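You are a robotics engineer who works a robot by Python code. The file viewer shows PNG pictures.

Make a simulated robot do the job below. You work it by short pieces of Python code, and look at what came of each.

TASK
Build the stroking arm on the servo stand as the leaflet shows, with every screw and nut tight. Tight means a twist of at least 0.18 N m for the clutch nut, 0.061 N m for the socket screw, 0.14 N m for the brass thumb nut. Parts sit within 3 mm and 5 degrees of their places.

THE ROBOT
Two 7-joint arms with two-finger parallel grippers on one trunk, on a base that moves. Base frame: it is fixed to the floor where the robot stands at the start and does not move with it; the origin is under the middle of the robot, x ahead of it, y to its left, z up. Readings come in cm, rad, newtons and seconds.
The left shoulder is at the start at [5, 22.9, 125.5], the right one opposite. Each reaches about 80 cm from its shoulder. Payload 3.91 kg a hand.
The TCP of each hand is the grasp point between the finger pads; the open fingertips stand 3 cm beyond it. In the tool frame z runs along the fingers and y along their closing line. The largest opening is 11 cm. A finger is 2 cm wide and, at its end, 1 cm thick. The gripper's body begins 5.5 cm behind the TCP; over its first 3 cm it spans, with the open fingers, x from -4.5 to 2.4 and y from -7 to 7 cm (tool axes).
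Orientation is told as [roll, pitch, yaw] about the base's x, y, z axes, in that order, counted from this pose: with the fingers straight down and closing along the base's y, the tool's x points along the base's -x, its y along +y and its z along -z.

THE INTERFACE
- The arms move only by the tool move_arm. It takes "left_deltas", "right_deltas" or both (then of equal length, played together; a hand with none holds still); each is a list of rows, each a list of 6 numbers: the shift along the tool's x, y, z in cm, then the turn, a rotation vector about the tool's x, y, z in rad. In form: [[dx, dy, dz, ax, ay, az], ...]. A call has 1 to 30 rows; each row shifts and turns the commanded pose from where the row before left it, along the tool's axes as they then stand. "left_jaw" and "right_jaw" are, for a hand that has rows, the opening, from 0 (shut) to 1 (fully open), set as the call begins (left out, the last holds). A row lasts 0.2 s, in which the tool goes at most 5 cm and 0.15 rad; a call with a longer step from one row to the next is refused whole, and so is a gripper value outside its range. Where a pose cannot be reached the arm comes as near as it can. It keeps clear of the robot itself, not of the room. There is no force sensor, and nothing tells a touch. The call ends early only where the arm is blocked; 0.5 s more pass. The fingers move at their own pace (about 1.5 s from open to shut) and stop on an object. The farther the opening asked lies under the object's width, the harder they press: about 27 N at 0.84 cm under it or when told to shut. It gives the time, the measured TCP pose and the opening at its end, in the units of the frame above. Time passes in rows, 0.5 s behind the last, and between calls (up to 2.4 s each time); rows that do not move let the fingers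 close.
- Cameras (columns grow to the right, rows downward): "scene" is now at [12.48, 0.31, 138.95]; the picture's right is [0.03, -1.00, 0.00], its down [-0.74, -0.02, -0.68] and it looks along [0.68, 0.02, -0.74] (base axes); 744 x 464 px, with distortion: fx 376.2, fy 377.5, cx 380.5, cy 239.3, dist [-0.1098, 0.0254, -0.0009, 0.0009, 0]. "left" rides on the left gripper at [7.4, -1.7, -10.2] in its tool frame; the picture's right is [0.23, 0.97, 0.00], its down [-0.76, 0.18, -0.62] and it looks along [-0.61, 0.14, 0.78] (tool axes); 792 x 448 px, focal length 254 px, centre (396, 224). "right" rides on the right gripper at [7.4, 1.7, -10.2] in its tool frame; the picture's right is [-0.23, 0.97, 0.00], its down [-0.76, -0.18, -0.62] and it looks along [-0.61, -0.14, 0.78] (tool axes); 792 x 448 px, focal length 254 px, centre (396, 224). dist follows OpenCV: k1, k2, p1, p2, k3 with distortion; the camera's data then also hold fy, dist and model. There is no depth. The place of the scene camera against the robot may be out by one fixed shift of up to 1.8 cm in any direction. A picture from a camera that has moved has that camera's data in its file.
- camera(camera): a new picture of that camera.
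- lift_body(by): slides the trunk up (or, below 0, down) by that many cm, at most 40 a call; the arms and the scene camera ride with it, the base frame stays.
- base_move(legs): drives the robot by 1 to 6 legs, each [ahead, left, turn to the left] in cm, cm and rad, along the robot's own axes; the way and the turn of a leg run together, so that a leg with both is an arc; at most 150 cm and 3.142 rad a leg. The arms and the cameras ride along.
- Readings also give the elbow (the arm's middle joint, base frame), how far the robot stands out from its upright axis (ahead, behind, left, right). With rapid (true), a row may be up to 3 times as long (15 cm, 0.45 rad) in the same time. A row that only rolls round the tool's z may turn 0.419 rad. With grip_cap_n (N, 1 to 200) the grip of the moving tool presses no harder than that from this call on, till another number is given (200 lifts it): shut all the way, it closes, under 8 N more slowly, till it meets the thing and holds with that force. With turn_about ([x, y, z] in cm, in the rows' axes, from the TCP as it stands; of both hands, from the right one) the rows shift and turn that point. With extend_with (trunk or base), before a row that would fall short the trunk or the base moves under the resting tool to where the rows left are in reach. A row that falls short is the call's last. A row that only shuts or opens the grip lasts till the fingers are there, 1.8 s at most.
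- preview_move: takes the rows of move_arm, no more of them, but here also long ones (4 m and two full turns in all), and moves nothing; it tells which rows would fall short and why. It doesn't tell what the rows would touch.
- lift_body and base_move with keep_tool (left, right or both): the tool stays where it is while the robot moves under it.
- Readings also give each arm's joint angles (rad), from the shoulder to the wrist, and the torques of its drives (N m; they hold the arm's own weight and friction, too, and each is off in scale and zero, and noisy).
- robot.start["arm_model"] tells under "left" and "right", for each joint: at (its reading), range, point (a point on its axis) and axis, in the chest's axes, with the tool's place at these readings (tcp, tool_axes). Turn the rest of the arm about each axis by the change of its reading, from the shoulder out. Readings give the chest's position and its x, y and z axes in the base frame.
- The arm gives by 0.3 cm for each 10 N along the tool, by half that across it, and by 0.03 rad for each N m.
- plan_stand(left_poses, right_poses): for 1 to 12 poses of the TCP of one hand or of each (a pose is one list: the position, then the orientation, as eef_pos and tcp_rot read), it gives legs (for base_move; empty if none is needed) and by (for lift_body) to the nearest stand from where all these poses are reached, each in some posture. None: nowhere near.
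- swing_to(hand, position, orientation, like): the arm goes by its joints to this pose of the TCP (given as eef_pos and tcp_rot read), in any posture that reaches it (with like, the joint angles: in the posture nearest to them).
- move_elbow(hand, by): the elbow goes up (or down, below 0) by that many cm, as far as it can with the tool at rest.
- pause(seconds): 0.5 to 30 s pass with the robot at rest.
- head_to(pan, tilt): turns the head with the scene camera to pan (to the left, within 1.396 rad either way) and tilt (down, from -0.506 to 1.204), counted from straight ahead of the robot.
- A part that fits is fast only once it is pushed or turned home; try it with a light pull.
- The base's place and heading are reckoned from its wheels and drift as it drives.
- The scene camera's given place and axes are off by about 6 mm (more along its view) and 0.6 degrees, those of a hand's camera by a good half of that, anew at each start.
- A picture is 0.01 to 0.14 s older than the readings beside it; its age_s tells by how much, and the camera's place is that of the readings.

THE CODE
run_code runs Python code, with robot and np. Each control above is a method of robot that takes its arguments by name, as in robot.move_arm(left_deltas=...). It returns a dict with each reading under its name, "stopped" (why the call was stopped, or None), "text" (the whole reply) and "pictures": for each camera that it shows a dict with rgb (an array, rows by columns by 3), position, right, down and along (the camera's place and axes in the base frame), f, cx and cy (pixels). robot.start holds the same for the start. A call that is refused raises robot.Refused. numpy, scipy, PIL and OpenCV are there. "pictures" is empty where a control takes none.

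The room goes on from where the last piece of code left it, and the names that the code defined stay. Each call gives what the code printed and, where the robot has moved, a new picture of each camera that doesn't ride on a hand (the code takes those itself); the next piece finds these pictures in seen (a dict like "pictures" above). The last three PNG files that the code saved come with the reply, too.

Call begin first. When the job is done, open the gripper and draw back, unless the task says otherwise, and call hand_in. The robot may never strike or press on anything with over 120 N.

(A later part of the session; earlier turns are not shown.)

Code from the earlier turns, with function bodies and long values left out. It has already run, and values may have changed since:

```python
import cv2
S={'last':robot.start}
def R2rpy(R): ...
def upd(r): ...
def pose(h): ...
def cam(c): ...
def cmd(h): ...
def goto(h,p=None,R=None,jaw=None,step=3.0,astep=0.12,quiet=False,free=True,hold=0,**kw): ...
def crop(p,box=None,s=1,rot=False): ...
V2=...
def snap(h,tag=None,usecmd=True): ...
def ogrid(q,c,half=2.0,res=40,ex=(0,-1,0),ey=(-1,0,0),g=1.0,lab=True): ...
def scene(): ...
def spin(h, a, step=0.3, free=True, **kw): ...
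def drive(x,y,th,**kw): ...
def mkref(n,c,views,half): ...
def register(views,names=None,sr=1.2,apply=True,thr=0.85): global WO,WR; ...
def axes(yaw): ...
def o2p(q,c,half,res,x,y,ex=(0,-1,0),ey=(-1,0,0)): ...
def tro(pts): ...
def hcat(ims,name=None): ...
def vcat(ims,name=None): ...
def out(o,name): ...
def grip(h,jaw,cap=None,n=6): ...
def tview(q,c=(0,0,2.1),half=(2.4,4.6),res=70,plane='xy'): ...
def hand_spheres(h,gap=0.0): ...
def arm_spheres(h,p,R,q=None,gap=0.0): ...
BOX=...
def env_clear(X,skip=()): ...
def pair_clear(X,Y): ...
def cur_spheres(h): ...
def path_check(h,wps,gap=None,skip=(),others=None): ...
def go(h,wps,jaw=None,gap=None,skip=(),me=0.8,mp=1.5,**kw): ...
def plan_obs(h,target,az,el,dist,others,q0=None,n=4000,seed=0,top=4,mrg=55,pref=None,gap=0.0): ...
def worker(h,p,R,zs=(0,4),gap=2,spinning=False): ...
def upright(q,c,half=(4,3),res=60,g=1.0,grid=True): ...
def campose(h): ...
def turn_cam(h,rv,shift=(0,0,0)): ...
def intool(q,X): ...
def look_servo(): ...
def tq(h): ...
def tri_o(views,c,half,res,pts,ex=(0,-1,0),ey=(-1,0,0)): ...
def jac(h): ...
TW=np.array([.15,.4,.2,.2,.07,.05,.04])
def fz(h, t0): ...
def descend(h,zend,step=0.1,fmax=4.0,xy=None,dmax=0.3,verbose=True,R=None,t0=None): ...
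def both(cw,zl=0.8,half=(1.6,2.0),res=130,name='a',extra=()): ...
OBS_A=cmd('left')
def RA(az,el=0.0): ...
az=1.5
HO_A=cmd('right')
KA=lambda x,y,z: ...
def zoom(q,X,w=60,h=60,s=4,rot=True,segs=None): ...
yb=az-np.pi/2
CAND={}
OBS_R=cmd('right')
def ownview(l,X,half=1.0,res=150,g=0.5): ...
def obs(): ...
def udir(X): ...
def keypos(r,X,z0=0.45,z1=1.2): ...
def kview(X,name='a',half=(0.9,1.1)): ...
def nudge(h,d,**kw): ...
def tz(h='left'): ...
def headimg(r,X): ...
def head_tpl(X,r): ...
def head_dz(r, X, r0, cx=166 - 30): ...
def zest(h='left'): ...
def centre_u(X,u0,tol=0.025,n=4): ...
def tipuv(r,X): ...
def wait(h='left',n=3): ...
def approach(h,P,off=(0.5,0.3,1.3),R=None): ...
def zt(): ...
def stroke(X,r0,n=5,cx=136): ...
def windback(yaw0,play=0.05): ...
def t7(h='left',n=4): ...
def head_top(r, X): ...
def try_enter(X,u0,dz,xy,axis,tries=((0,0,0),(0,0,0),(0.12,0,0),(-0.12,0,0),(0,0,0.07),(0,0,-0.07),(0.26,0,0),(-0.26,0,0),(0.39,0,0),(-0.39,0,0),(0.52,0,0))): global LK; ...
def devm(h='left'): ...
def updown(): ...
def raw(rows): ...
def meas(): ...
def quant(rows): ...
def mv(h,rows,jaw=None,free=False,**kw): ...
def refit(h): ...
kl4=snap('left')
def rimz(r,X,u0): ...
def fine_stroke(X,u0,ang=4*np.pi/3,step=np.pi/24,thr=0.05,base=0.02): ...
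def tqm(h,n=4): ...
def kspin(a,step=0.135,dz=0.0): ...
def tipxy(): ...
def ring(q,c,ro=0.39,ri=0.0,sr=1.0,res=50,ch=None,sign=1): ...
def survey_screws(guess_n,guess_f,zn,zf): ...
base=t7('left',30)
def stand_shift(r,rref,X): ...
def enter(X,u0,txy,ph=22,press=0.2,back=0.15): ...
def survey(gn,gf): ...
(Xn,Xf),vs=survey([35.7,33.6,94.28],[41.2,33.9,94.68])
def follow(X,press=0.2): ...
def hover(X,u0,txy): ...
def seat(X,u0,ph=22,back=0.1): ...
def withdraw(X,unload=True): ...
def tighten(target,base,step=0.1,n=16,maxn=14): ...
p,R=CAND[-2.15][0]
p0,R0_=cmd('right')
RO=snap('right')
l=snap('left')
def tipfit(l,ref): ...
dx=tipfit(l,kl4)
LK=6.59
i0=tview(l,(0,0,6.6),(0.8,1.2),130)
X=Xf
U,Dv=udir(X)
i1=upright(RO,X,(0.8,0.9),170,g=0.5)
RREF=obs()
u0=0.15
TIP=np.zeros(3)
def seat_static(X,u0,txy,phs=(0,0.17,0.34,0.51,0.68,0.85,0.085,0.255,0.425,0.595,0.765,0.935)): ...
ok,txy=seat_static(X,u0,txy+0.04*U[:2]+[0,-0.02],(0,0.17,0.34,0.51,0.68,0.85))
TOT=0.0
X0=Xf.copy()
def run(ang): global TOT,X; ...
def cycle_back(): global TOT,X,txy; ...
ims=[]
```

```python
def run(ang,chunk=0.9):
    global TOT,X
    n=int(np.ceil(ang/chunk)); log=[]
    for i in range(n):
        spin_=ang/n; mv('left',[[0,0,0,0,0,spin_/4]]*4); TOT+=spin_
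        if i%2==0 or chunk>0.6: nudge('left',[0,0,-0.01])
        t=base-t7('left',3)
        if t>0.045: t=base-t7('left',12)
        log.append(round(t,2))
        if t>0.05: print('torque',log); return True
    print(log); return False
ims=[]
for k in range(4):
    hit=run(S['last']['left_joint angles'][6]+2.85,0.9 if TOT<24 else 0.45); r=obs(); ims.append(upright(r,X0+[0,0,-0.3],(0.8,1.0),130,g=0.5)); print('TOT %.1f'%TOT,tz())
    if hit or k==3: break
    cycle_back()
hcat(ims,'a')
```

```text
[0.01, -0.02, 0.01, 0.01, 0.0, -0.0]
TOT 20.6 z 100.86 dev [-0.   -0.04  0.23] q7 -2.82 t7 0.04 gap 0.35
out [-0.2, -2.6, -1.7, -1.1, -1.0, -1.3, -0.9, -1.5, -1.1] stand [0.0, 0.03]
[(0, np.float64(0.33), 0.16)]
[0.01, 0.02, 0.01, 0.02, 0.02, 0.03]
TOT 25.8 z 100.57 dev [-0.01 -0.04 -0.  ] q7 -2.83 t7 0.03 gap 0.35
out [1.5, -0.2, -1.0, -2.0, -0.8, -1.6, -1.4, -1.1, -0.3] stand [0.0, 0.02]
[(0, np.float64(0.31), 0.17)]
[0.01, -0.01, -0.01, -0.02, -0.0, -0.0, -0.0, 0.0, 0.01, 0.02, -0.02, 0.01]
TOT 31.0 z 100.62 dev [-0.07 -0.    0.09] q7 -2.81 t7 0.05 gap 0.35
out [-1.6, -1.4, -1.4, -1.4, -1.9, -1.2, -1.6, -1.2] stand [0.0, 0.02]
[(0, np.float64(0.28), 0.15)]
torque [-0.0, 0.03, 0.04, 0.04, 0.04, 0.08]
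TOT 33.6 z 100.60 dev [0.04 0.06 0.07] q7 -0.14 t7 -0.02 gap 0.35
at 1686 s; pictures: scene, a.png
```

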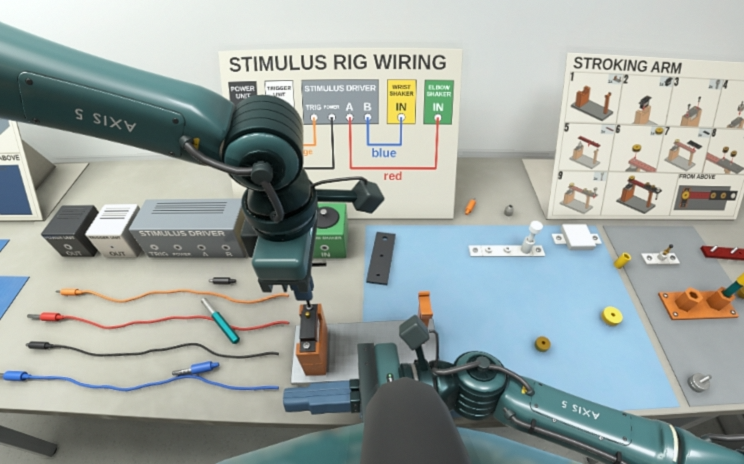

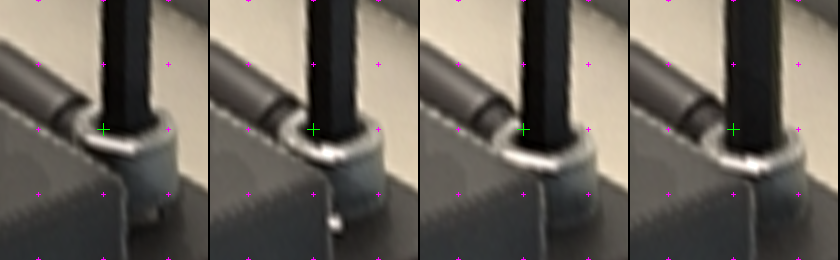

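```python
X=X0+[0,0,-0.40]; t=tighten(0.112,base,step=0.12,n=16,maxn=14)
```

```text
[(0.091, 0.36), (0.097, 0.36), (0.118, 0.35), 0.138]
z 100.60 dev [0.04 0.07 0.07] q7 -0.49 t7 -0.08 gap 0.35 stand [0.0, 0.02]
at 1728 s; pictures: scene
```

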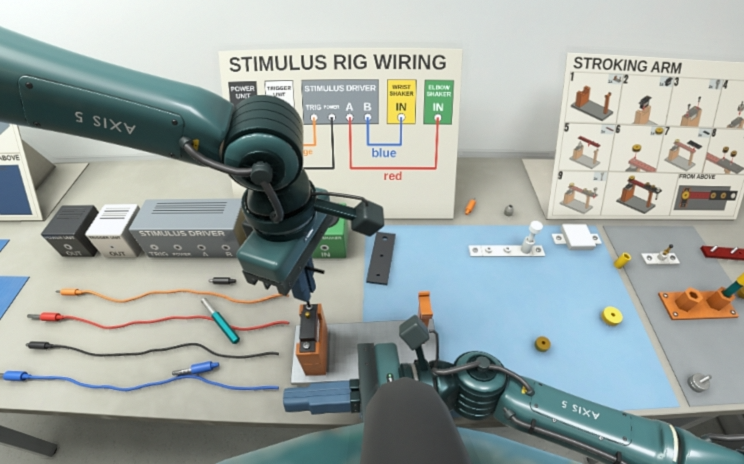

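```python
def unload(n=5):
    for k in range(n):
        kspin(-0.045,step=0.0225); print('%.3f'%(base-t7('left',10)),end=' ')
unload(); withdraw(X,unload=False)
nudge('left',[0,0,2.5],step=1); Xf=X.copy()
q7=S['last']['left_joint angles'][6]; goto('left',[35.7,33.6,104.5],step=1.5); spin('left',-(2.9-R2rpy(cmd('left')[1])[2]),free=False)
X=Xn; U,Dv=udir(X); txy=X[:2]+[-0.03,0.12]; approach('left',[*txy,X[2]+LK+0.3]); _=kview(X,'a',(0.8,0.9)); print(zt(),U,Dv,R2rpy(cmd('left')[1]))
```

```text
0.037 0.014 -0.001 0.006 -0.004 out [-1.2, -2.0, -0.7, -2.3, -1.6, -1.1, -1.4, -0.9] stand [0.0, 0.02]
l t 1761.0 pos [ 35.75  33.6  104.56] rpy [-0.001  0.002  1.455] dev [0.05 0.01 0.06] [-0.002 -0.001  0.001] gap 0.35 q [ 1.98  0.54 -2.05  2.23 -1.44  1.16 -0.11]
key u 0.057
101.1725515910784 [ 0.98  -0.197  0.   ] [0.197 0.98  0.   ] [ 0.  -0.   2.9]
at 1765 s; pictures: scene, a.png
```

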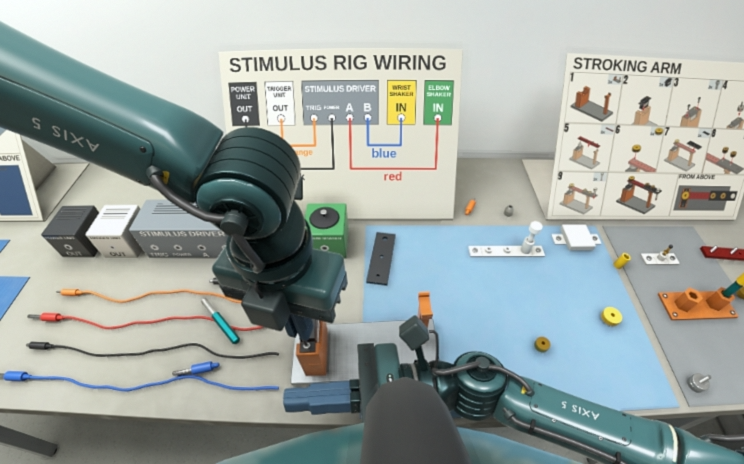

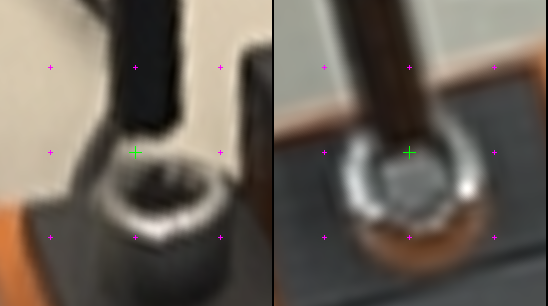

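```python
u0=0.17; nudge('left',[0,0,0.7],step=0.35); spin('left',2.9-2.48,free=False)
ok,txy=seat_static(X,u0,txy+0.11*U[:2]+[0,0.03],(0,0.1,-0.1,0.2,-0.2,0.35,-0.35)); print(ok,tz())
if ok: t=tighten(0.115,base,step=0.05,n=12,maxn=16)
```

```text
[(0, np.float64(-0.09), 0.14), (0.1, np.float64(0.05), 0.14), (-0.1, np.float64(-0.03), 0.2), (0.2, np.float64(0.08), 0.16), (-0.2, np.float64(-0.01), 0.11), (0.35, np.float64(0.02), 0.14), (-0.35, np.float64(0.02), 0.18)]
False z 100.78 dev [ 0.03 -0.08  0.1 ] q7 0.60 t7 0.10 gap 0.35
at 1829 s; pictures: scene
```

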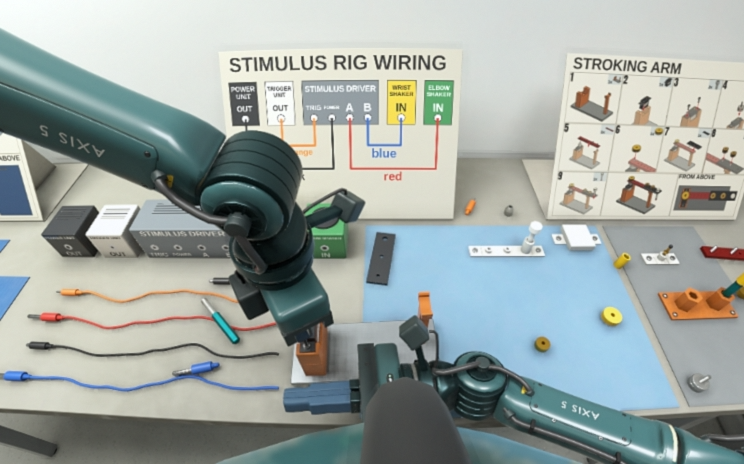

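```python
i0=kview(X,None,(0.7,0.8)); nudge('left',[0,0,0.7],step=0.35); spin('left',-(2.85-R2rpy(cmd('left')[1])[2]),free=False)
txy=hover(X,u0,txy); i1=kview(X,None,(0.7,0.8)); print(stand_shift(obs(),RREF,X))
ok=seat(X,u0); print(ok,tz(),R2rpy(cmd('left')[1]))
if ok: t=tighten(0.115,base,step=0.05,n=12,maxn=16)
hcat(i0+i1+kview(X,None,(0.7,0.8)),'a')
```

```text
key u 0.187
key u 0.200
(np.float64(0.0), np.float64(0.03))
u 0.16 0.17 depth [(0.3)]
True z 100.60 dev [-0.02 -0.05  0.08] q7 1.31 t7 0.04 gap 0.35 [ 0.   -0.    2.85]
[(0.001, 0.35), (-0.002, 0.35), (0.01, 0.35), (0.061, 0.35), (0.148, 0.37), 0.103, (0.144, 0.39), 0.111]
z 100.60 dev [-0.04 -0.06  0.08] q7 1.02 t7 -0.10 gap 0.35 stand [0.0, 0.03]
key u 0.157
at 1898 s; pictures: scene, a.png
```

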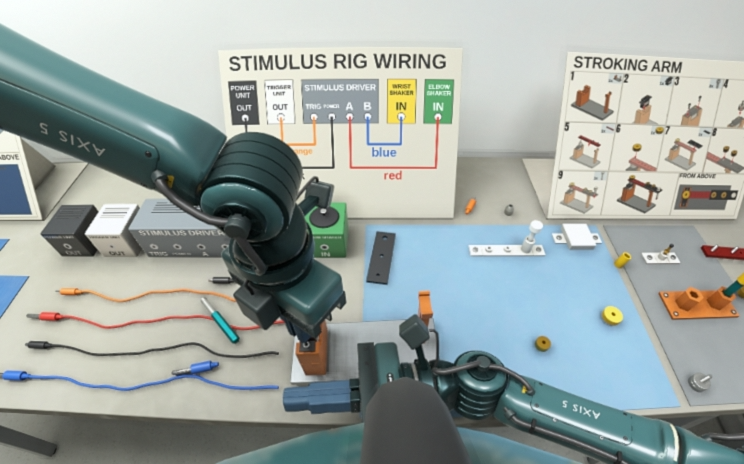

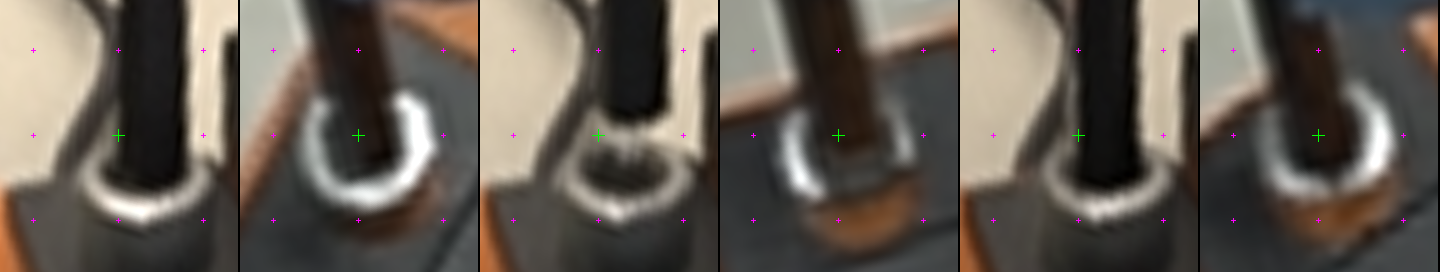

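```python
unload(5); withdraw(X,unload=False)
nudge('left',[0,0,3],step=1); go('left',[([38.5,33.8,108],[0,0,2.8])]); l=snap('left'); r=obs()
i0=crop(r,(430,0,792,230),2.2)
spin('left',2.8-yb)
p,R=cmd('right'); pa,Ra_=HO_A
go('right',[(p+[-0.5,0,2.5],R),(p+[-0.5,-12,3],R),([33,4,100],OBS_R[1]),(pa-Ra_[:,2]*6,Ra_)],gap=0,step=2.5)
grip('right',0.22,n=3)
cB=pa+Ra_[:,2]*2.35
go('left',[([cB[0],9,110],[0,0,yb]),([cB[0],cB[1],102.3],[0,0,yb])],step=2)
goto('right',pa-Ra_[:,2]*2.2,step=1.5)
kd=snap('right'); l=snap('left'); ex,ey=axes(yb)
hcat([i0,ogrid(kd,cB+[0,0,1],(2.5,3.5),70,-ey,(0,0,-1),g=.5),ogrid(l,cB-[0,0,1.2],(2,3),80,ex,ey,g=.5)],'a')
```

```text
0.014 0.004 -0.009 0.009 -0.002 out [-1.1, -0.7, -0.8, -0.2, -1.1, -0.2, -0.3, 0.5] stand [0.0, 0.03]
env 7.8 tower | other arm 9.8 | ik 0.00 q [ 2.1   0.54 -2.07  2.13 -1.27  1.17  1.08] | every row is in reach
l t 1931.4 pos [ 38.57  33.87 108.16] rpy [ 0.003 -0.002  2.802] dev [0.06 0.05 0.16] [-0.002  0.003  0.002] gap 0.35 q [ 2.1   0.54 -2.06  2.13 -1.27  1.18  1.07]
env 2.3 chest | other arm 9.6 | ik 0.00 q [ 0.27  1.03 -0.71  1.49 -0.39  1.24 -1.98] | every row is in reach
r t 1939.5 pos [42.51  0.04 96.91] rpy [2.683 1.567 1.04 ] dev [-0.06  0.01 -0.08] [ 0.003 -0.002 -0.001] gap 0.0 q [ 0.26  1.01 -0.68  1.48 -0.41  1.25 -1.97]
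r t 1940.6 pos [42.5   0.05 96.91] rpy [2.644 1.565 1.003] dev [-0.07  0.02 -0.08] [ 0.005 -0.003  0.001] gap 2.4 q [ 0.26  1.01 -0.68  1.48 -0.41  1.25 -1.97]
env 8.0 chest | other arm 4.5 | ik 0.00 q [ 1.7  -0.25 -1.85  1.24 -1.34  1.32 -1.77] | every row is in reach
l t 1944.9 pos [ 43.14   8.21 102.29] rpy [-0.001  0.    -0.071] dev [-0.01 -0.13 -0.01] [-0.001  0.     0.   ] gap 0.35 q [ 1.7  -0.26 -1.85  1.23 -1.34  1.32 -1.77]
r t 1946.0 pos [42.81  3.7  96.99] rpy [2.762 1.566 1.123] dev [-0.03 -0.09 -0.01] [ 0.004 -0.002  0.003] gap 2.4 q [ 0.3   0.98 -0.74  1.55 -0.42  1.14 -1.95]
at 1946 s; pictures: scene, a.png
```

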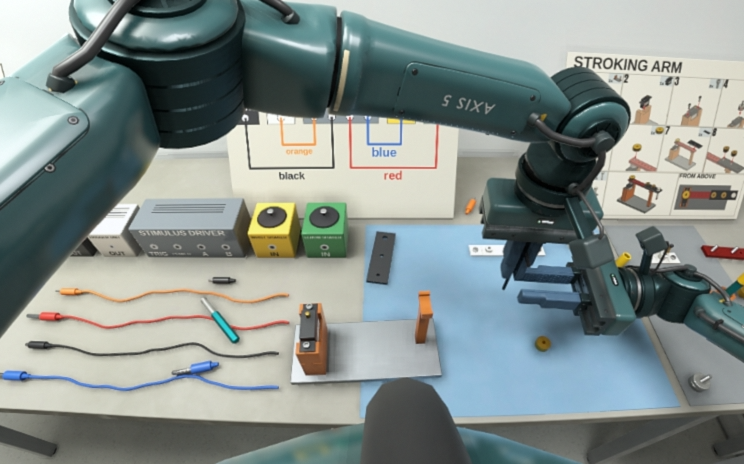

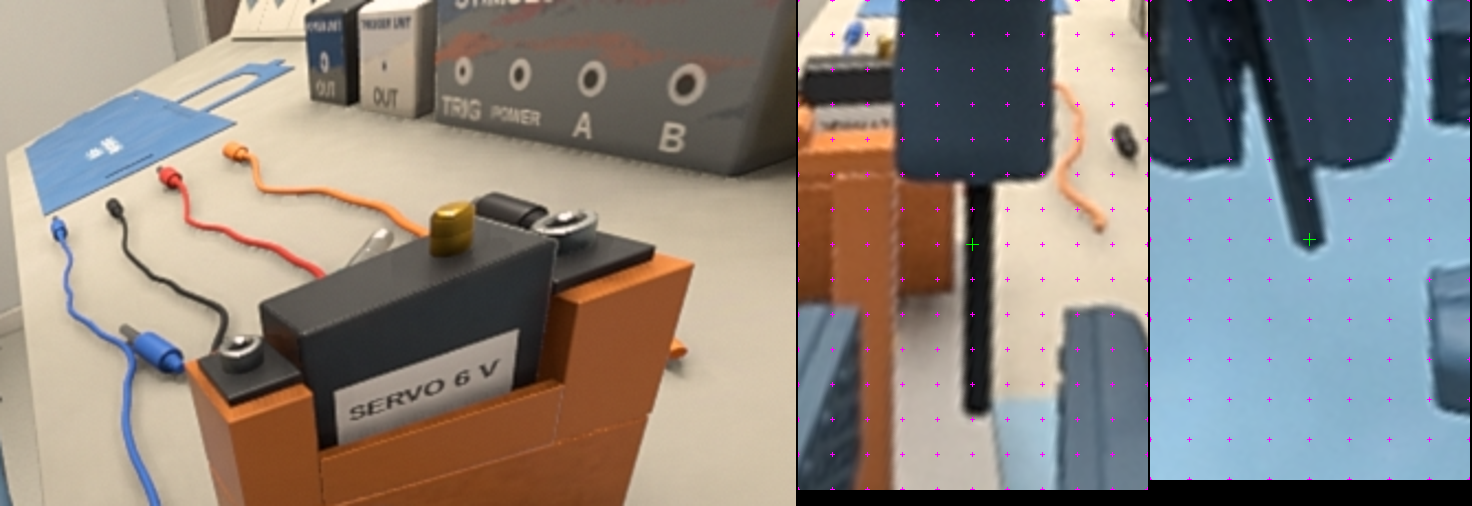

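```python
goto('right',pa-ey*0.07,step=0.7); grip('right',0,cap=200)
grip('left',0.2,n=3); nudge('left',[0,0,9],step=1.5)
go('left',[([42,30,113],[0,0,0])])
kd=snap('right')
go('right',[([45,2,103],[0,0,az-np.pi]),([48,-5,104],[0,0,-3.14]),([55.85,-13.6,94],[0,0,-np.pi])],gap=0.4,step=2.5)
goto('right',[55.85,-13.6,90.3],step=0.8); ke=snap('right'); sc=scene()
hcat([tview(kd,(3,0,2.35),(3.6,5.6),45),ogrid(ke,[59.5,-12.5,86.8],(3.6,6),45),crop(sc,(540,190,650,290),5)],'a')
```

```text
r t 1947.3 pos [43.08  6.1  96.83] rpy [2.634 1.565 0.992] dev [ 0.01  0.09 -0.15] [ 0.004 -0.003 -0.   ] gap 2.4 q [ 0.31  0.94 -0.75  1.57 -0.45  1.09 -1.93]
r t 1949.0 pos [43.08  6.11 96.83] rpy [3.124 1.565 1.483] dev [ 0.01  0.1  -0.15] [ 0.005 -0.     0.001] gap 0.32 q [ 0.31  0.94 -0.75  1.57 -0.45  1.09 -1.92]
l t 1950.2 pos [ 43.35   8.3  102.35] rpy [-0.     0.001 -0.071] dev [ 0.2  -0.04  0.05] [0.    0.001 0.   ] gap 2.14 q [ 1.7  -0.26 -1.85  1.23 -1.34  1.32 -1.77]
env 11.1 chest | other arm 10.5 | ik 0.00 q [ 1.93  0.47 -1.75  1.91 -1.27  1.46 -1.74] | every row is in reach
l t 1953.9 pos [ 41.96  29.97 112.98] rpy [ 0.002 -0.004 -0.   ] dev [-0.02 -0.03 -0.01] [ 0.002 -0.003  0.   ] gap 2.14 q [ 1.94  0.47 -1.75  1.92 -1.27  1.46 -1.74]
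env 5.7 bench | other arm 12.3 | ik 0.00 q [ 1.07  0.89 -1.15  1.29 -1.87  1.5   0.35] | every row is in reach
r t 1962.0 pos [ 55.91 -13.61  93.92] rpy [ 0.001 -0.004 -3.138] dev [ 0.05 -0.01 -0.07] [-0.001  0.004  0.003] gap 0.32 q [ 1.09  0.89 -1.18  1.28 -1.86  1.49  0.34]
r t 1963.5 pos [ 55.93 -13.53  90.28] rpy [ 0.001 -0.004 -3.139] dev [ 0.06  0.06 -0.01] [-0.001  0.004  0.002] gap 0.32 q [ 1.04  0.86 -1.2   1.22 -1.88  1.41  0.32]
at 1963 s; pictures: scene, a.png
```

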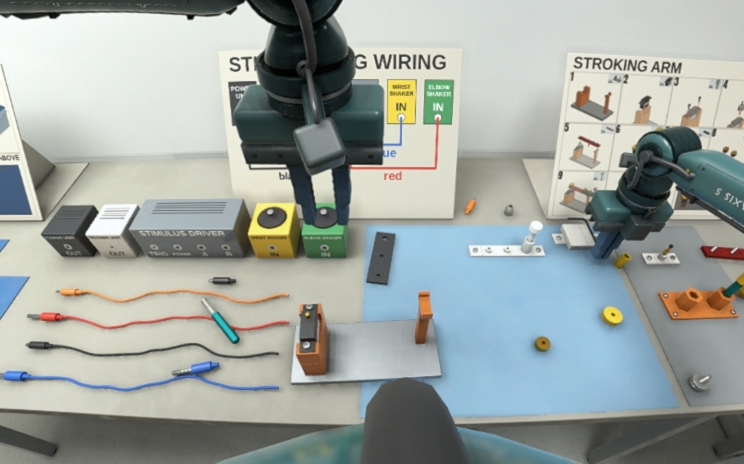

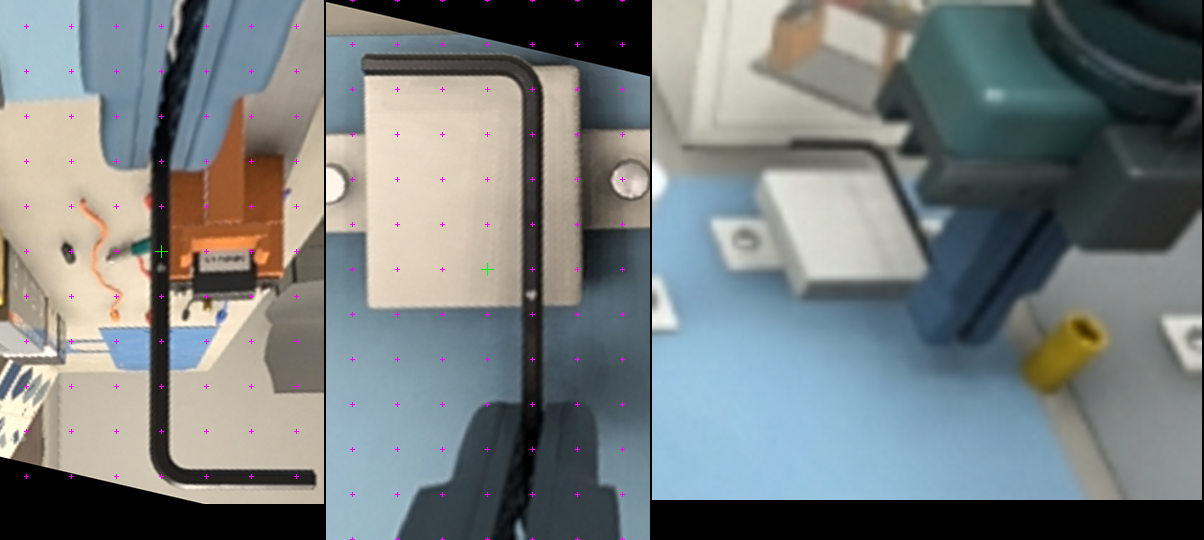

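```python
goto('right',[55.65,-13.62,89.7],step=0.3,free=False); descend('right',89.2,step=0.1,fmax=2.0)
grip('right',0.16,n=4); goto('right',[55.65,-13.62,95],step=1); ke=snap('right')
hub=np.array([33.0,-22,86.3]); HV=[]
go('right',[([45,-14,100],[0,0,-2.4]),([35,-19,97],[0,0,-1.57])],jaw=0.5); HV.append(snap('right'))
go('right',[([35,-22,96],[0,0,-3.14])]); HV.append(snap('right'))
hcat([ogrid(ke,[59.5,-12.5,86.8],(3.6,6),35)]+[ogrid(q,hub,3,70,g=0.5) for q in HV],'a')
```

```text
r t 1964.4 pos [ 55.61 -13.55  89.8 ] rpy [ 0.001 -0.005 -3.139] dev [-0.04  0.08  0.1 ] [-0.001  0.005  0.002] gap 0.32 q [ 1.03  0.86 -1.2   1.22 -1.88  1.4   0.33]
descend [(89.6, 89.53, -0.0), (89.5, 89.53, -0.1), (89.4, 89.52, -0.3), (89.3, 89.39, 0.4), (89.2, 89.13, -0.0), (89.2, 89.13, 0.2)]
r t 1968.0 pos [ 55.52 -13.59  89.13] rpy [ 0.001 -0.004 -3.139] dev [-0.13  0.03 -0.07] [-0.001  0.004  0.002] gap 1.83 q [ 1.02  0.85 -1.21  1.22 -1.88  1.39  0.32]
r t 1969.7 pos [ 55.54 -13.57  94.99] rpy [ 0.001 -0.004 -3.139] dev [-0.1   0.05 -0.01] [-0.001  0.003  0.002] gap 1.83 q [ 1.1   0.9  -1.18  1.3  -1.85  1.51  0.35]
env 7.9 bench | other arm 28.4 | ik 0.00 q [ 0.93  1.63 -1.27  2.07 -1.71  1.26 -1.1 ] | every row is in reach
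r t 1973.4 pos [ 34.93 -19.08  97.01] rpy [ 0.005 -0.002 -1.571] dev [-0.06 -0.07  0.01] [-0.002 -0.005 -0.001] gap 5.55 q [ 0.88  1.63 -1.23  2.07 -1.71  1.25 -1.1 ]
env 7.7 bench | other arm 28.4 | ik 0.00 q [ 0.88  1.65 -1.25  1.99 -1.68  1.21  0.37] | every row is in reach
r t 1976.6 pos [ 35.12 -21.98  96.07] rpy [-0.003  0.     3.141] dev [0.1  0.01 0.07] [ 0.003 -0.    -0.002] gap 5.55 q [ 0.82  1.65 -1.21  1.98 -1.67  1.2   0.36]
at 1977 s; pictures: scene, a.png
```

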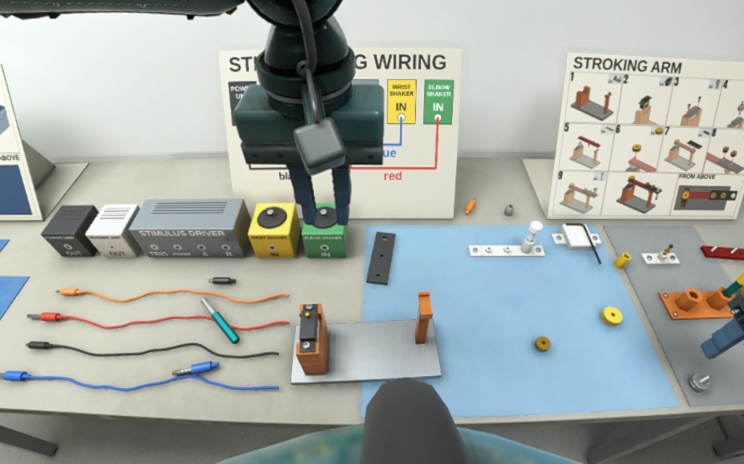

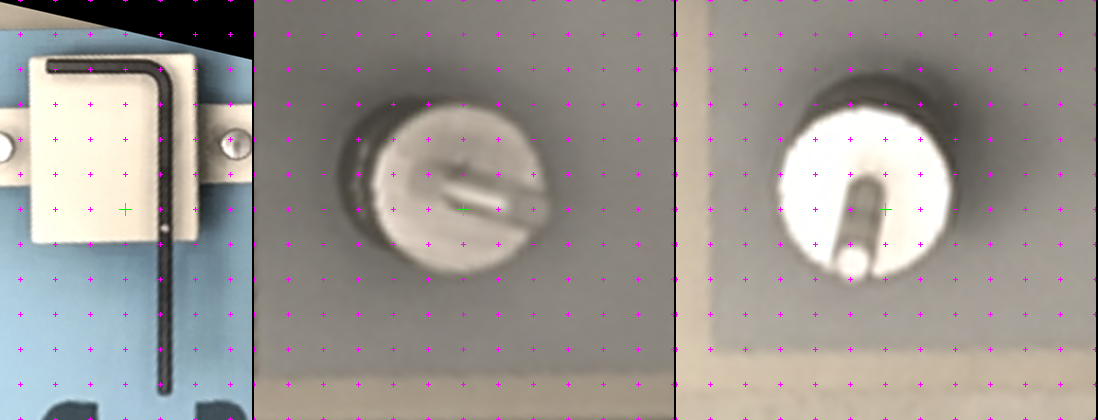

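```python
a=(HV,hub,3,70)
hub,e=tri_o(*a,[(459,187),(865,192)]); print(hub,e)
print(tri_o(HV,[33,-22,86.3],3,70,[(533-254,207),(853-254,263)]))
```

```text
Traceback (most recent call last):
  File "code125", line 3, in <module>
    hub,e=tri_o(*a,[(459,187),(865,192)]); print(hub,e)
          ~~~~~^^^^^^^^^^^^^^^^^^^^^^^^^^
  File "code46", line 4, in tri_o
    return tri([(views[int(x//w)],proj(views[int(x//w)],o2p(None,c,half,res,x%w,y,ex,ey))) for x,y in pts])
                 ~~~~~^^^^^^^^^^^
IndexError: list index out of range
at 1977 s; pictures: none, as the robot has not moved
```

```python
hub,e=tri_o(*a,[(459-254,187),(865-254,192)]); print(hub,e)
stud,e=tri_o(*a,[(533-254,207),(853-254,263)]); print(stud,e)
go('right',[([hub[0],hub[1],92.5],[0,0,-3.14])],jaw=0.4,step=1.5); q=snap('right')
hcat([ogrid(v,hub,1.6,100,g=0.5) for v in HV+[q]]+[upright(V2[7],hub+[0,0,0.3],(1.6,2.2),73,g=0.5)],'a')
```

```text
[ 33.393 -21.746  86.661] [0.023, 0.023]
[ 33.404 -21.748  88.62 ] [0.007, 0.007]
env 4.2 bench | other arm 28.4 | ik 0.00 q [ 0.77  1.65 -1.28  2.   -1.74  1.08  0.4 ] | every row is in reach
r t 1977.6 pos [ 33.34 -21.76  92.51] rpy [-0.003 -0.002  3.141] dev [-0.05 -0.02  0.01] [ 0.003  0.002 -0.002] gap 4.44 q [ 0.76  1.65 -1.27  1.99 -1.74  1.08  0.39]
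at 1978 s; pictures: scene, a.png
```

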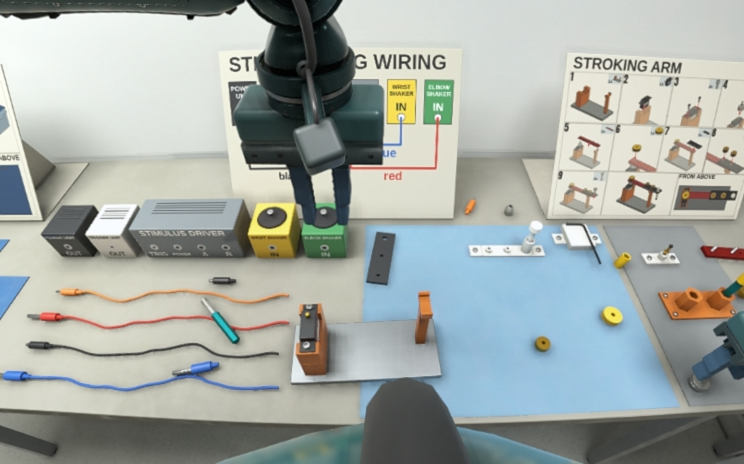

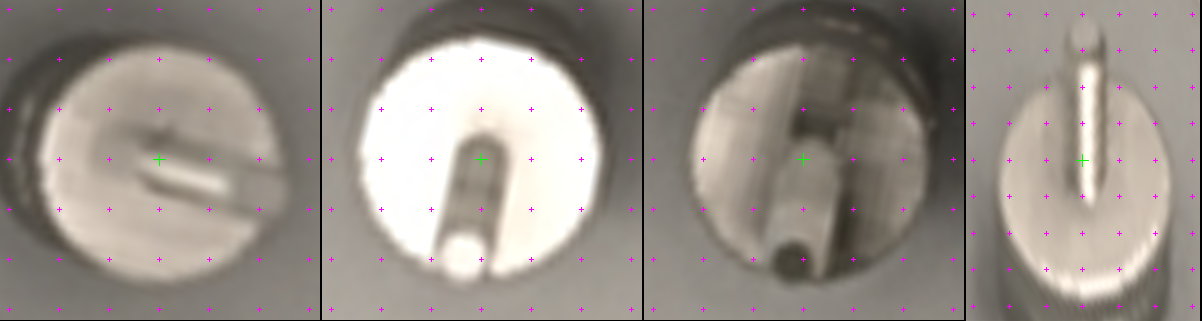

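```python
goto('right',[hub[0]+0.03,hub[1]-0.03,88.6],step=0.8); grip('right',0); 
goto('right',[hub[0],hub[1],93],step=0.8); qh=snap('right')
p,R=OBS_A; p=p+[-0.9,0,0.8]; OBS_L=(p,R)
goto('left',[40,48,112],[0,0,0],jaw=0)
go('left',[([38,50,110],[0,0,1.6]),([36,48,110],[0,0,3.1]),(p+[0,2,8],R),(p,R)],gap=0)
SP=np.array([39.37,33.80,95.45])
go('right',[([38,-10,104],[0,0,-3.14]),([40,22,106],[0,0,-3.14]),([36.5,33.8,104],[0,0,-3.14])]); r1=snap('right')
goto('right',[SP[0],SP[1],99.6],step=1.2); r2=snap('right',usecmd=False); LO=snap('left')
hcat([tview(qh,(0,0,1.95),(1.6,1.6),100),ogrid(r1,SP,1.6,100,g=0.5),ogrid(r2,SP,1.6,100,g=0.5),upright(LO,SP+[0,0,0.5],(2,2),110,g=0.5)],'a')
```

```text
r t 1979.0 pos [ 33.43 -21.73  88.58] rpy [-0.003 -0.002  3.141] dev [ 0.02  0.04 -0.01] [ 0.002  0.002 -0.002] gap 4.44 q [ 0.7   1.58 -1.31  1.92 -1.8   1.    0.41]
r t 1980.8 pos [ 33.42 -21.71  88.58] rpy [-0.003 -0.002  3.141] dev [ 0.    0.06 -0.01] [ 0.002  0.002 -0.002] gap 2.27 q [ 0.7   1.58 -1.31  1.92 -1.8   1.    0.41]
r t 1982.4 pos [ 33.37 -21.74  93.  ] rpy [-0.003  0.     3.141] dev [-0.02  0.01 -0.  ] [ 0.002 -0.    -0.002] gap 2.27 q [ 0.75  1.66 -1.25  2.   -1.73  1.09  0.39]
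l t 1984.3 pos [ 40.01  47.95 112.03] rpy [-0.     0.003 -0.   ] dev [ 0.01 -0.05  0.02] [-0.     0.003 -0.   ] gap 0.0 q [ 1.96  1.08 -1.81  2.15 -1.35  1.57 -2.09]
env 3.9 tower | other arm 32.8 | ik 0.00 q [ 1.39  1.21 -2.43  1.92  0.44  1.   -1.71] | every row is in reach
l t 1994.9 pos [32.22 41.5  97.86] rpy [ 1.608  0.456 -3.028] dev [ 0.   -0.12  0.06] [-0.003  0.     0.002] gap 0.0 q [ 1.16  1.26 -2.14  1.92  0.32  0.96 -1.61]
env 5.4 tower | other arm 4.5 | ik 0.00 q [ 1.21 -0.06 -1.33  1.7  -1.91  1.86  1.66] | every row is in reach
r t 2000.7 pos [ 36.33  33.9  104.05] rpy [ 0.     0.002 -3.14 ] dev [-0.16  0.09  0.04] [-0.    -0.002 -0.001] gap 2.27 q [ 1.37 -0.04 -1.48  1.69 -1.76  1.7   1.71]
r t 2002.1 pos [39.28 33.9  99.58] rpy [ 0.     0.002 -3.14 ] dev [-0.08  0.08 -0.01] [ 0.    -0.002 -0.001] gap 2.27 q [ 1.32 -0.03 -1.54  1.58 -1.82  1.61  1.6 ]
at 2002 s; pictures: scene, a.png
```

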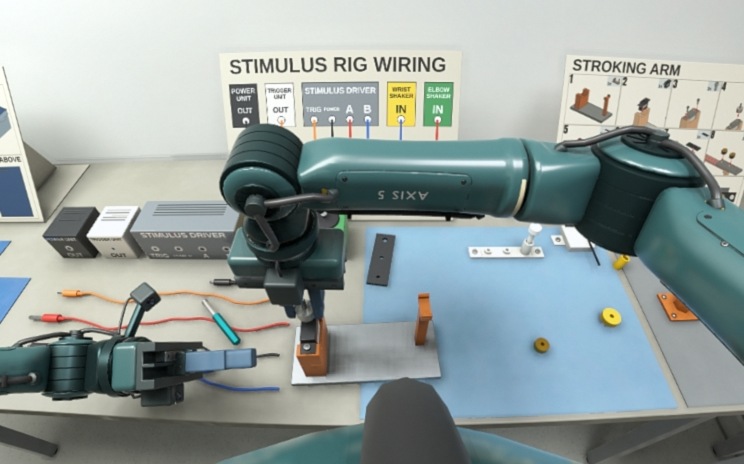

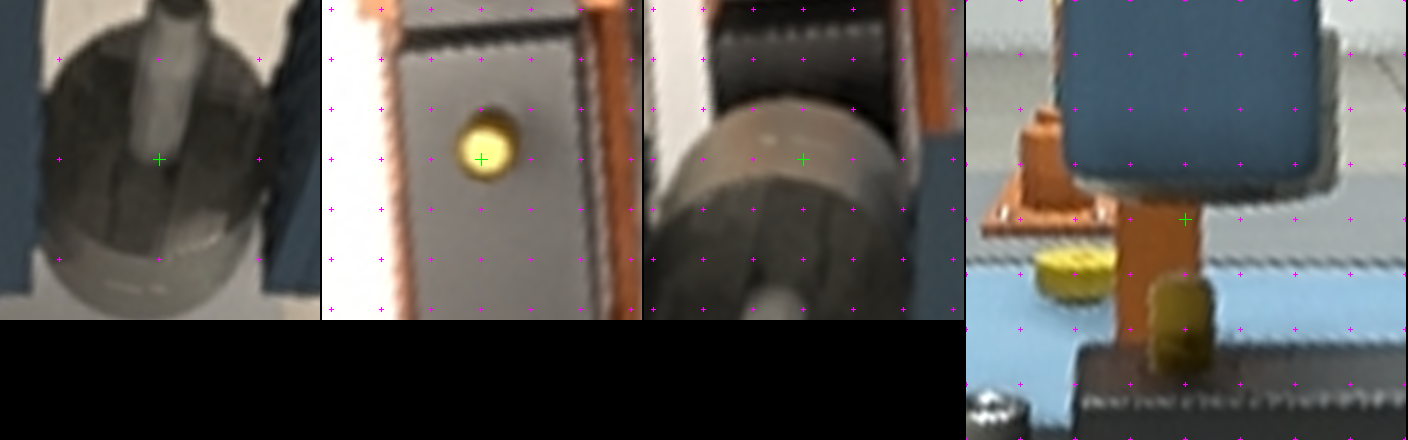

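```python
def lobs():
    q=cam('left'); z=dict(LO); z['rgb']=q['rgb']; return z
def hubview():
    r=snap('right',usecmd=False); l=lobs(); print('tool',r['T'][:3,3])
    return [ogrid(r,[40.35,33.87,94.65],(1.6,1.6),110,g=0.5),upright(l,SP+[0,0,0.2],(1.8,1.6),110,g=0.5)]
print(r2['T'][:3,3])
approach('right',[39.58,33.75,99.05],off=(0.4,0.3,1.2)); hcat(hubview(),'a')
```

```text
[39.353 33.898 99.62 ]
tool [39.618 33.754 99.154]
at 2005 s; pictures: scene, a.png
```

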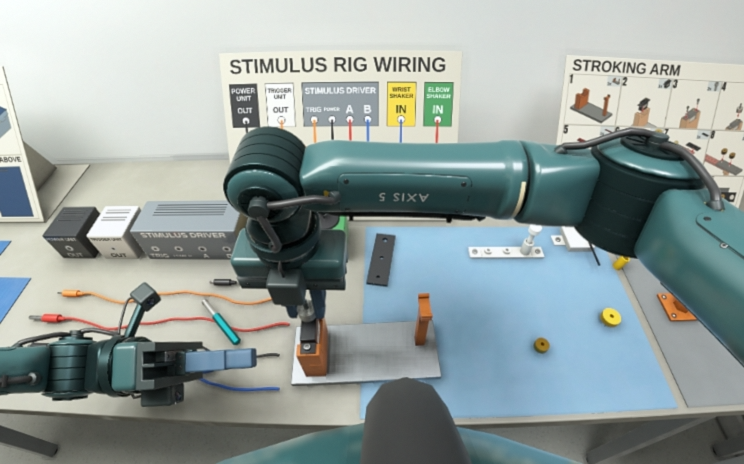

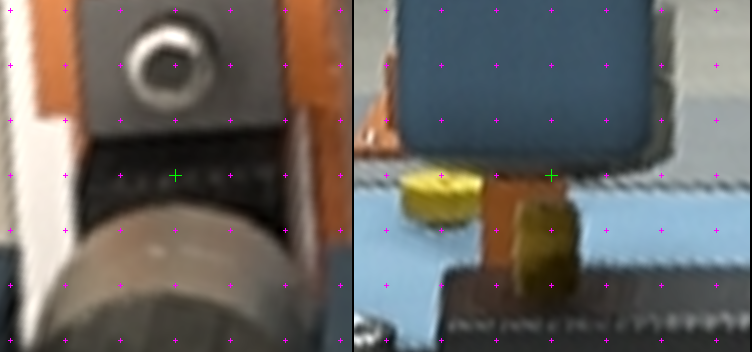

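```python
t0=tqm('right',4); descend('right',97.8,step=0.1,fmax=7,dmax=0.35,t0=t0); hcat(hubview(),'a')
```

```text
descend [(98.95, 99.08, 0.6), (98.85, 98.74, 0.7), (98.75, 98.68, 0.9), (98.65, 98.57, 0.6), (98.55, 98.71, 1.7), (98.45, 98.42, 0.9), (98.35, 98.35, 0.6), (98.25, 98.12, 0.8), (98.15, 98.1, 0.4), (98.05, 97.93, 0.3), (97.95, 97.88, 1.8), (97.85, 97.94, 2.3), (97.8, 97.94, 6.4)]
tool [39.544 33.831 97.952]
at 2012 s; pictures: scene, a.png
```

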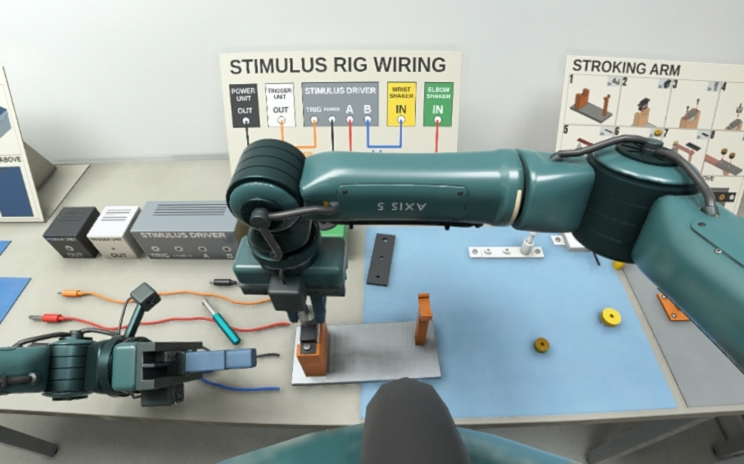

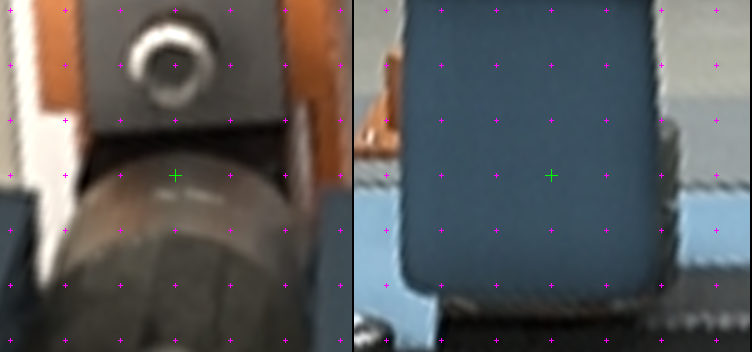

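```python
descend('right',97.45,step=0.1,fmax=15,dmax=0.6,t0=t0)
log=[]
for z in (97.7,97.9,98.0,98.08,98.16):
    goto('right',[39.58,33.75,z],free=False,quiet=True); t=tqm('right',3); j=jac('right')[2]/TW; f=-(j@((t-t0)/TW))/(j@j); log.append((z,round(float(pose('right')[0][2]),2),round(float(f),1)))
    if f<-3: break
print(log)
goto('right',[39.58,33.75,97.8],step=0.15,free=False,quiet=True); print(fz('right',t0))
goto('right',[39.58,33.75,97.93],step=0.15,free=False,quiet=True)
grip('right',0.35,n=4); goto('right',[39.58,33.75,103],step=1); l=lobs(); r3=snap('right')
goto('right',[35,33.75,104],step=1.5); r4=snap('right')
hcat([upright(l,SP+[0,0,0.8],(3.6,2.6),90,g=0.5),ogrid(r3,[39.4,33.8,96.1],2,100,g=0.5),ogrid(r4,[39.4,33.8,96.1],2,100,g=0.5)],'a')
```

```text
descend [(97.7, 97.94, 8.5), (97.6, 97.93, 10.5), (97.5, 97.93, 12.7), (97.45, 97.93, 13.6)]
[(97.7, 97.93, 5.8), (97.9, 97.93, 2.7), (98.0, 97.93, 1.3), (98.08, 97.93, 1.8), (98.16, 97.93, -1.0)]
6.479964709978141
r t 2022.8 pos [39.61 33.72 97.91] rpy [-0.001  0.003 -3.141] dev [ 0.03 -0.02 -0.02] [ 0.001 -0.003 -0.002] gap 3.89 q [ 1.3  -0.02 -1.57  1.57 -1.85  1.58  1.59]
r t 2024.4 pos [ 39.52  33.68 102.97] rpy [-0.002  0.003 -3.141] dev [-0.05 -0.06 -0.03] [ 0.002 -0.003 -0.002] gap 3.89 q [ 1.37 -0.02 -1.49  1.6  -1.77  1.66  1.61]
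r t 2025.6 pos [ 34.95  33.84 103.98] rpy [-0.002  0.005 -3.141] dev [-0.03  0.08 -0.01] [ 0.002 -0.005 -0.002] gap 3.89 q [ 1.37 -0.04 -1.48  1.74 -1.75  1.69  1.76]
at 2026 s; pictures: scene, a.png
```

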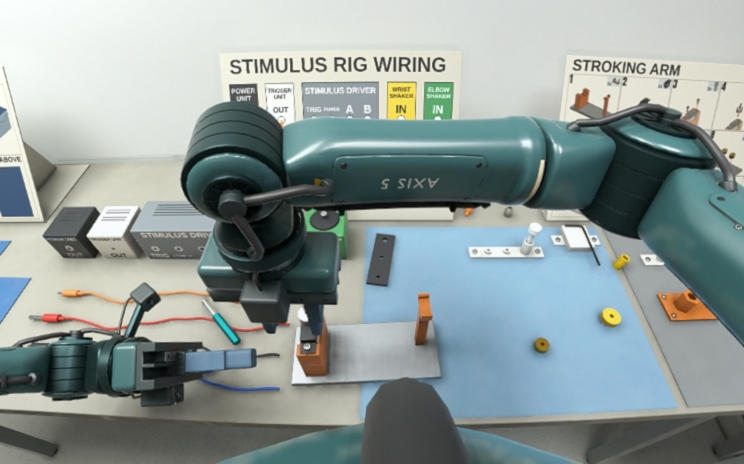

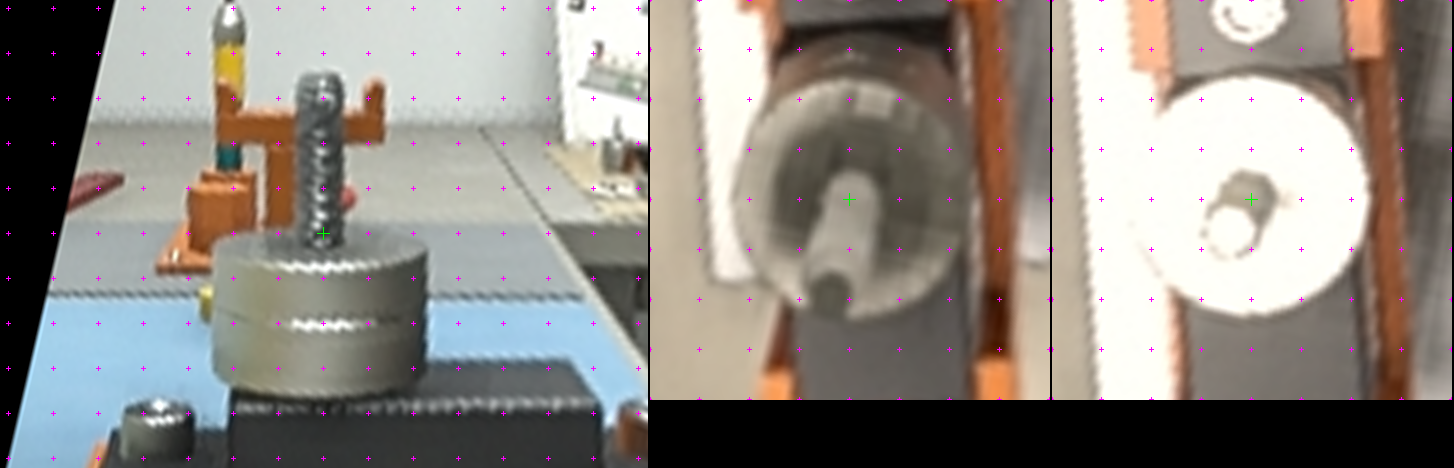

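```python
ST=np.array([39.41,33.81,98.02]); BOX['tower']=([34.7,32.0,85],[42.1,35.5,98.1])
go('right',[([42,20,108],[0,0,-3.14]),([42,0,110],[0,0,-1.57])])
p,R=cmd('left'); go('left',[(p+[0,2,12],R)],gap=0)
# remember stand marks for re-registration
mkref('hub',np.array([39.41,33.81,96.1]),[r4],1.3) if False else None
drive(6,6,0); upd(robot.head_to(pan=-0.6,tilt=0.8))
vs=[]
go('right',[([50,-16,108],[0,0,0])],jaw=1,hold=3); vs.append(snap('right'))
go('right',[([52,-24,108],[0,0,0])]); vs.append(snap('right'))
register(vs,names=['rackL','rackR','keyL','bitL','or1','or2','mat'])
AV=[]
go('right',[([56,-44,106],[0,0,0])]); AV.append(snap('right'))
go('right',[([54,-47,104],[0,0,-1.57])]); AV.append(snap('right'))
hcat([ogrid(q,[54,-45,85.8],(14,10),28,g=2) for q in AV],'a')
```

```text
env 3.4 tower | other arm 5.7 | ik 0.00 q [ 1.42  1.03 -1.28  2.09 -1.55  1.75 -0.52] | every row is in reach
r t 2030.5 pos [ 41.97  -0.16 110.02] rpy [ 0.003  0.005 -1.569] dev [-0.01 -0.15  0.01] [ 0.005 -0.002  0.001] gap 3.89 q [ 1.41  1.04 -1.26  2.1  -1.56  1.75 -0.52]
env 4.1 tower | other arm 32.8 | ik 0.00 q [ 1.41  1.58 -2.04  2.18  0.09  0.92 -1.14] | every row is in reach
l t 2032.0 pos [ 32.1   43.56 109.81] rpy [ 1.604  0.453 -3.028] dev [-0.11 -0.04  0.01] [0.    0.003 0.003] gap 0.0 q [ 1.38  1.59 -2.01  2.18  0.09  0.91 -1.14]
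base [ 5.924  6.43  -0.001] None {}
env 13.0 pen | other arm 32.3 | ik 0.00 q [ 1.41  0.9  -1.31  1.89 -1.63  1.72 -2.17] | every row is in reach
r t 2040.8 pos [ 49.87 -16.01 107.97] rpy [-0.001  0.001 -0.001] dev [-0.07 -0.   -0.01] [-0.     0.    -0.001] gap 11.01 q [ 1.39  0.9  -1.31  1.89 -1.64  1.72 -2.16]
env 6.6 pen | other arm 32.8 | ik 0.00 q [ 1.39  1.04 -1.3   1.77 -1.64  1.7  -2.42] | every row is in reach
r t 2042.0 pos [ 52.06 -24.04 108.01] rpy [-0.001  0.002 -0.001] dev [ 0.03 -0.02  0.01] [-0.001  0.001 -0.001] gap 11.01 q [ 1.38  1.03 -1.29  1.77 -1.64  1.71 -2.42]
reg [-0.026  0.168  0.001] n 8 res [('rackL', [-0.01, -0.01]), ('keyL', [0.01, -0.01]), ('bitL', [0.0, 0.05]), ('or1', [-0.01, 0.06]), ('mat', [0.14, 0.03]), ('rackL', [-0.01, -0.0]), ('rackR', [0.02, -0.01]), ('bitL', [-0.01, -0.03])]
env 6.6 pen | other arm 32.8 | ik 1.92 q [ 1.65  1.16 -1.71  1.3  -1.57  1.5  -2.94] | right hand would fall short: row 3 (row 3: joint 7 at its end (1 is at the shoulder); short by 2.0 cm and 0.0 rad; another posture of the arm reaches the last pose; with extend_with the robot looks for a place from which the rows 
Traceback (most recent call last):
  File "code131", line 13, in <module>
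    go('right',[([56,-44,106],[0,0,0])]); AV.append(snap('right'))
    ~~^^^^^^^^^^^^^^^^^^^^^^^^^^^^^^^^^^
  File "code39", line 53, in go
    if e<me or pc<mp or not ok: raise RuntimeError('path not clear')
                                ^^^^^^^^^^^^^^^^^^^^^^^^^^^^^^^^^^^^
RuntimeError: path not clear
at 2042 s; pictures: scene
```

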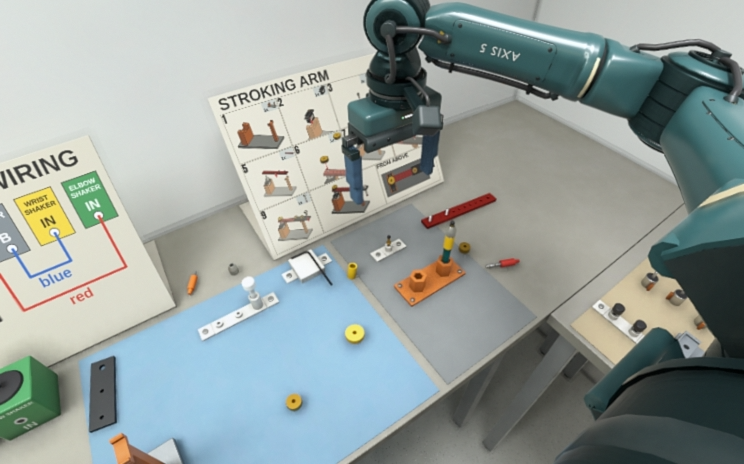

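```python
AV=[]
go('right',[([53,-38,107],[0,0,-1.57])]); AV.append(snap('right'))
go('right',[([50,-46,105],[0,0,-3.14])]); AV.append(snap('right'))
go('right',[([55,-47,103],[0,0,-4.2])]); AV.append(snap('right'))
vcat([hcat([ogrid(q,[54,-45,85.8],(13,9),29,g=2) for q in AV[:2]]),ogrid(AV[2],[54,-45,85.8],(13,9),29,g=2)],'a')
```

```text
env 5.4 pen | other arm 32.8 | ik 0.00 q [ 1.34  1.2  -1.26  1.51 -1.66  1.66 -1.28] | every row is in reach
r t 2045.3 pos [ 53.07 -38.   106.9 ] rpy [ 0.005  0.003 -1.57 ] dev [ 0.05 -0.01 -0.07] [ 0.002 -0.004 -0.   ] gap 11.01 q [ 1.31  1.2  -1.22  1.51 -1.67  1.67 -1.28]
env 4.7 pen | other arm 32.8 | ik 0.00 q [ 1.24  1.33 -1.21  1.42 -1.65  1.59  0.07] | every row is in reach
r t 2048.4 pos [ 50.05 -46.02 104.9 ] rpy [-0.003 -0.001  3.138] dev [ 0.04 -0.02 -0.06] [ 0.002  0.001 -0.005] gap 11.01 q [ 1.26  1.33 -1.24  1.42 -1.64  1.59  0.08]
env 6.5 pen | other arm 32.8 | ik 0.00 q [ 1.27  1.15 -1.24  1.13 -1.71  1.58  1.03] | every row is in reach
r t 2050.5 pos [ 55.   -46.99 103.12] rpy [-0.001 -0.002  2.083] dev [0.01 0.01 0.1 ] [ 0.002  0.    -0.   ] gap 11.01 q [ 1.26  1.14 -1.21  1.13 -1.71  1.58  1.02]
at 2051 s; pictures: scene, a.png
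```

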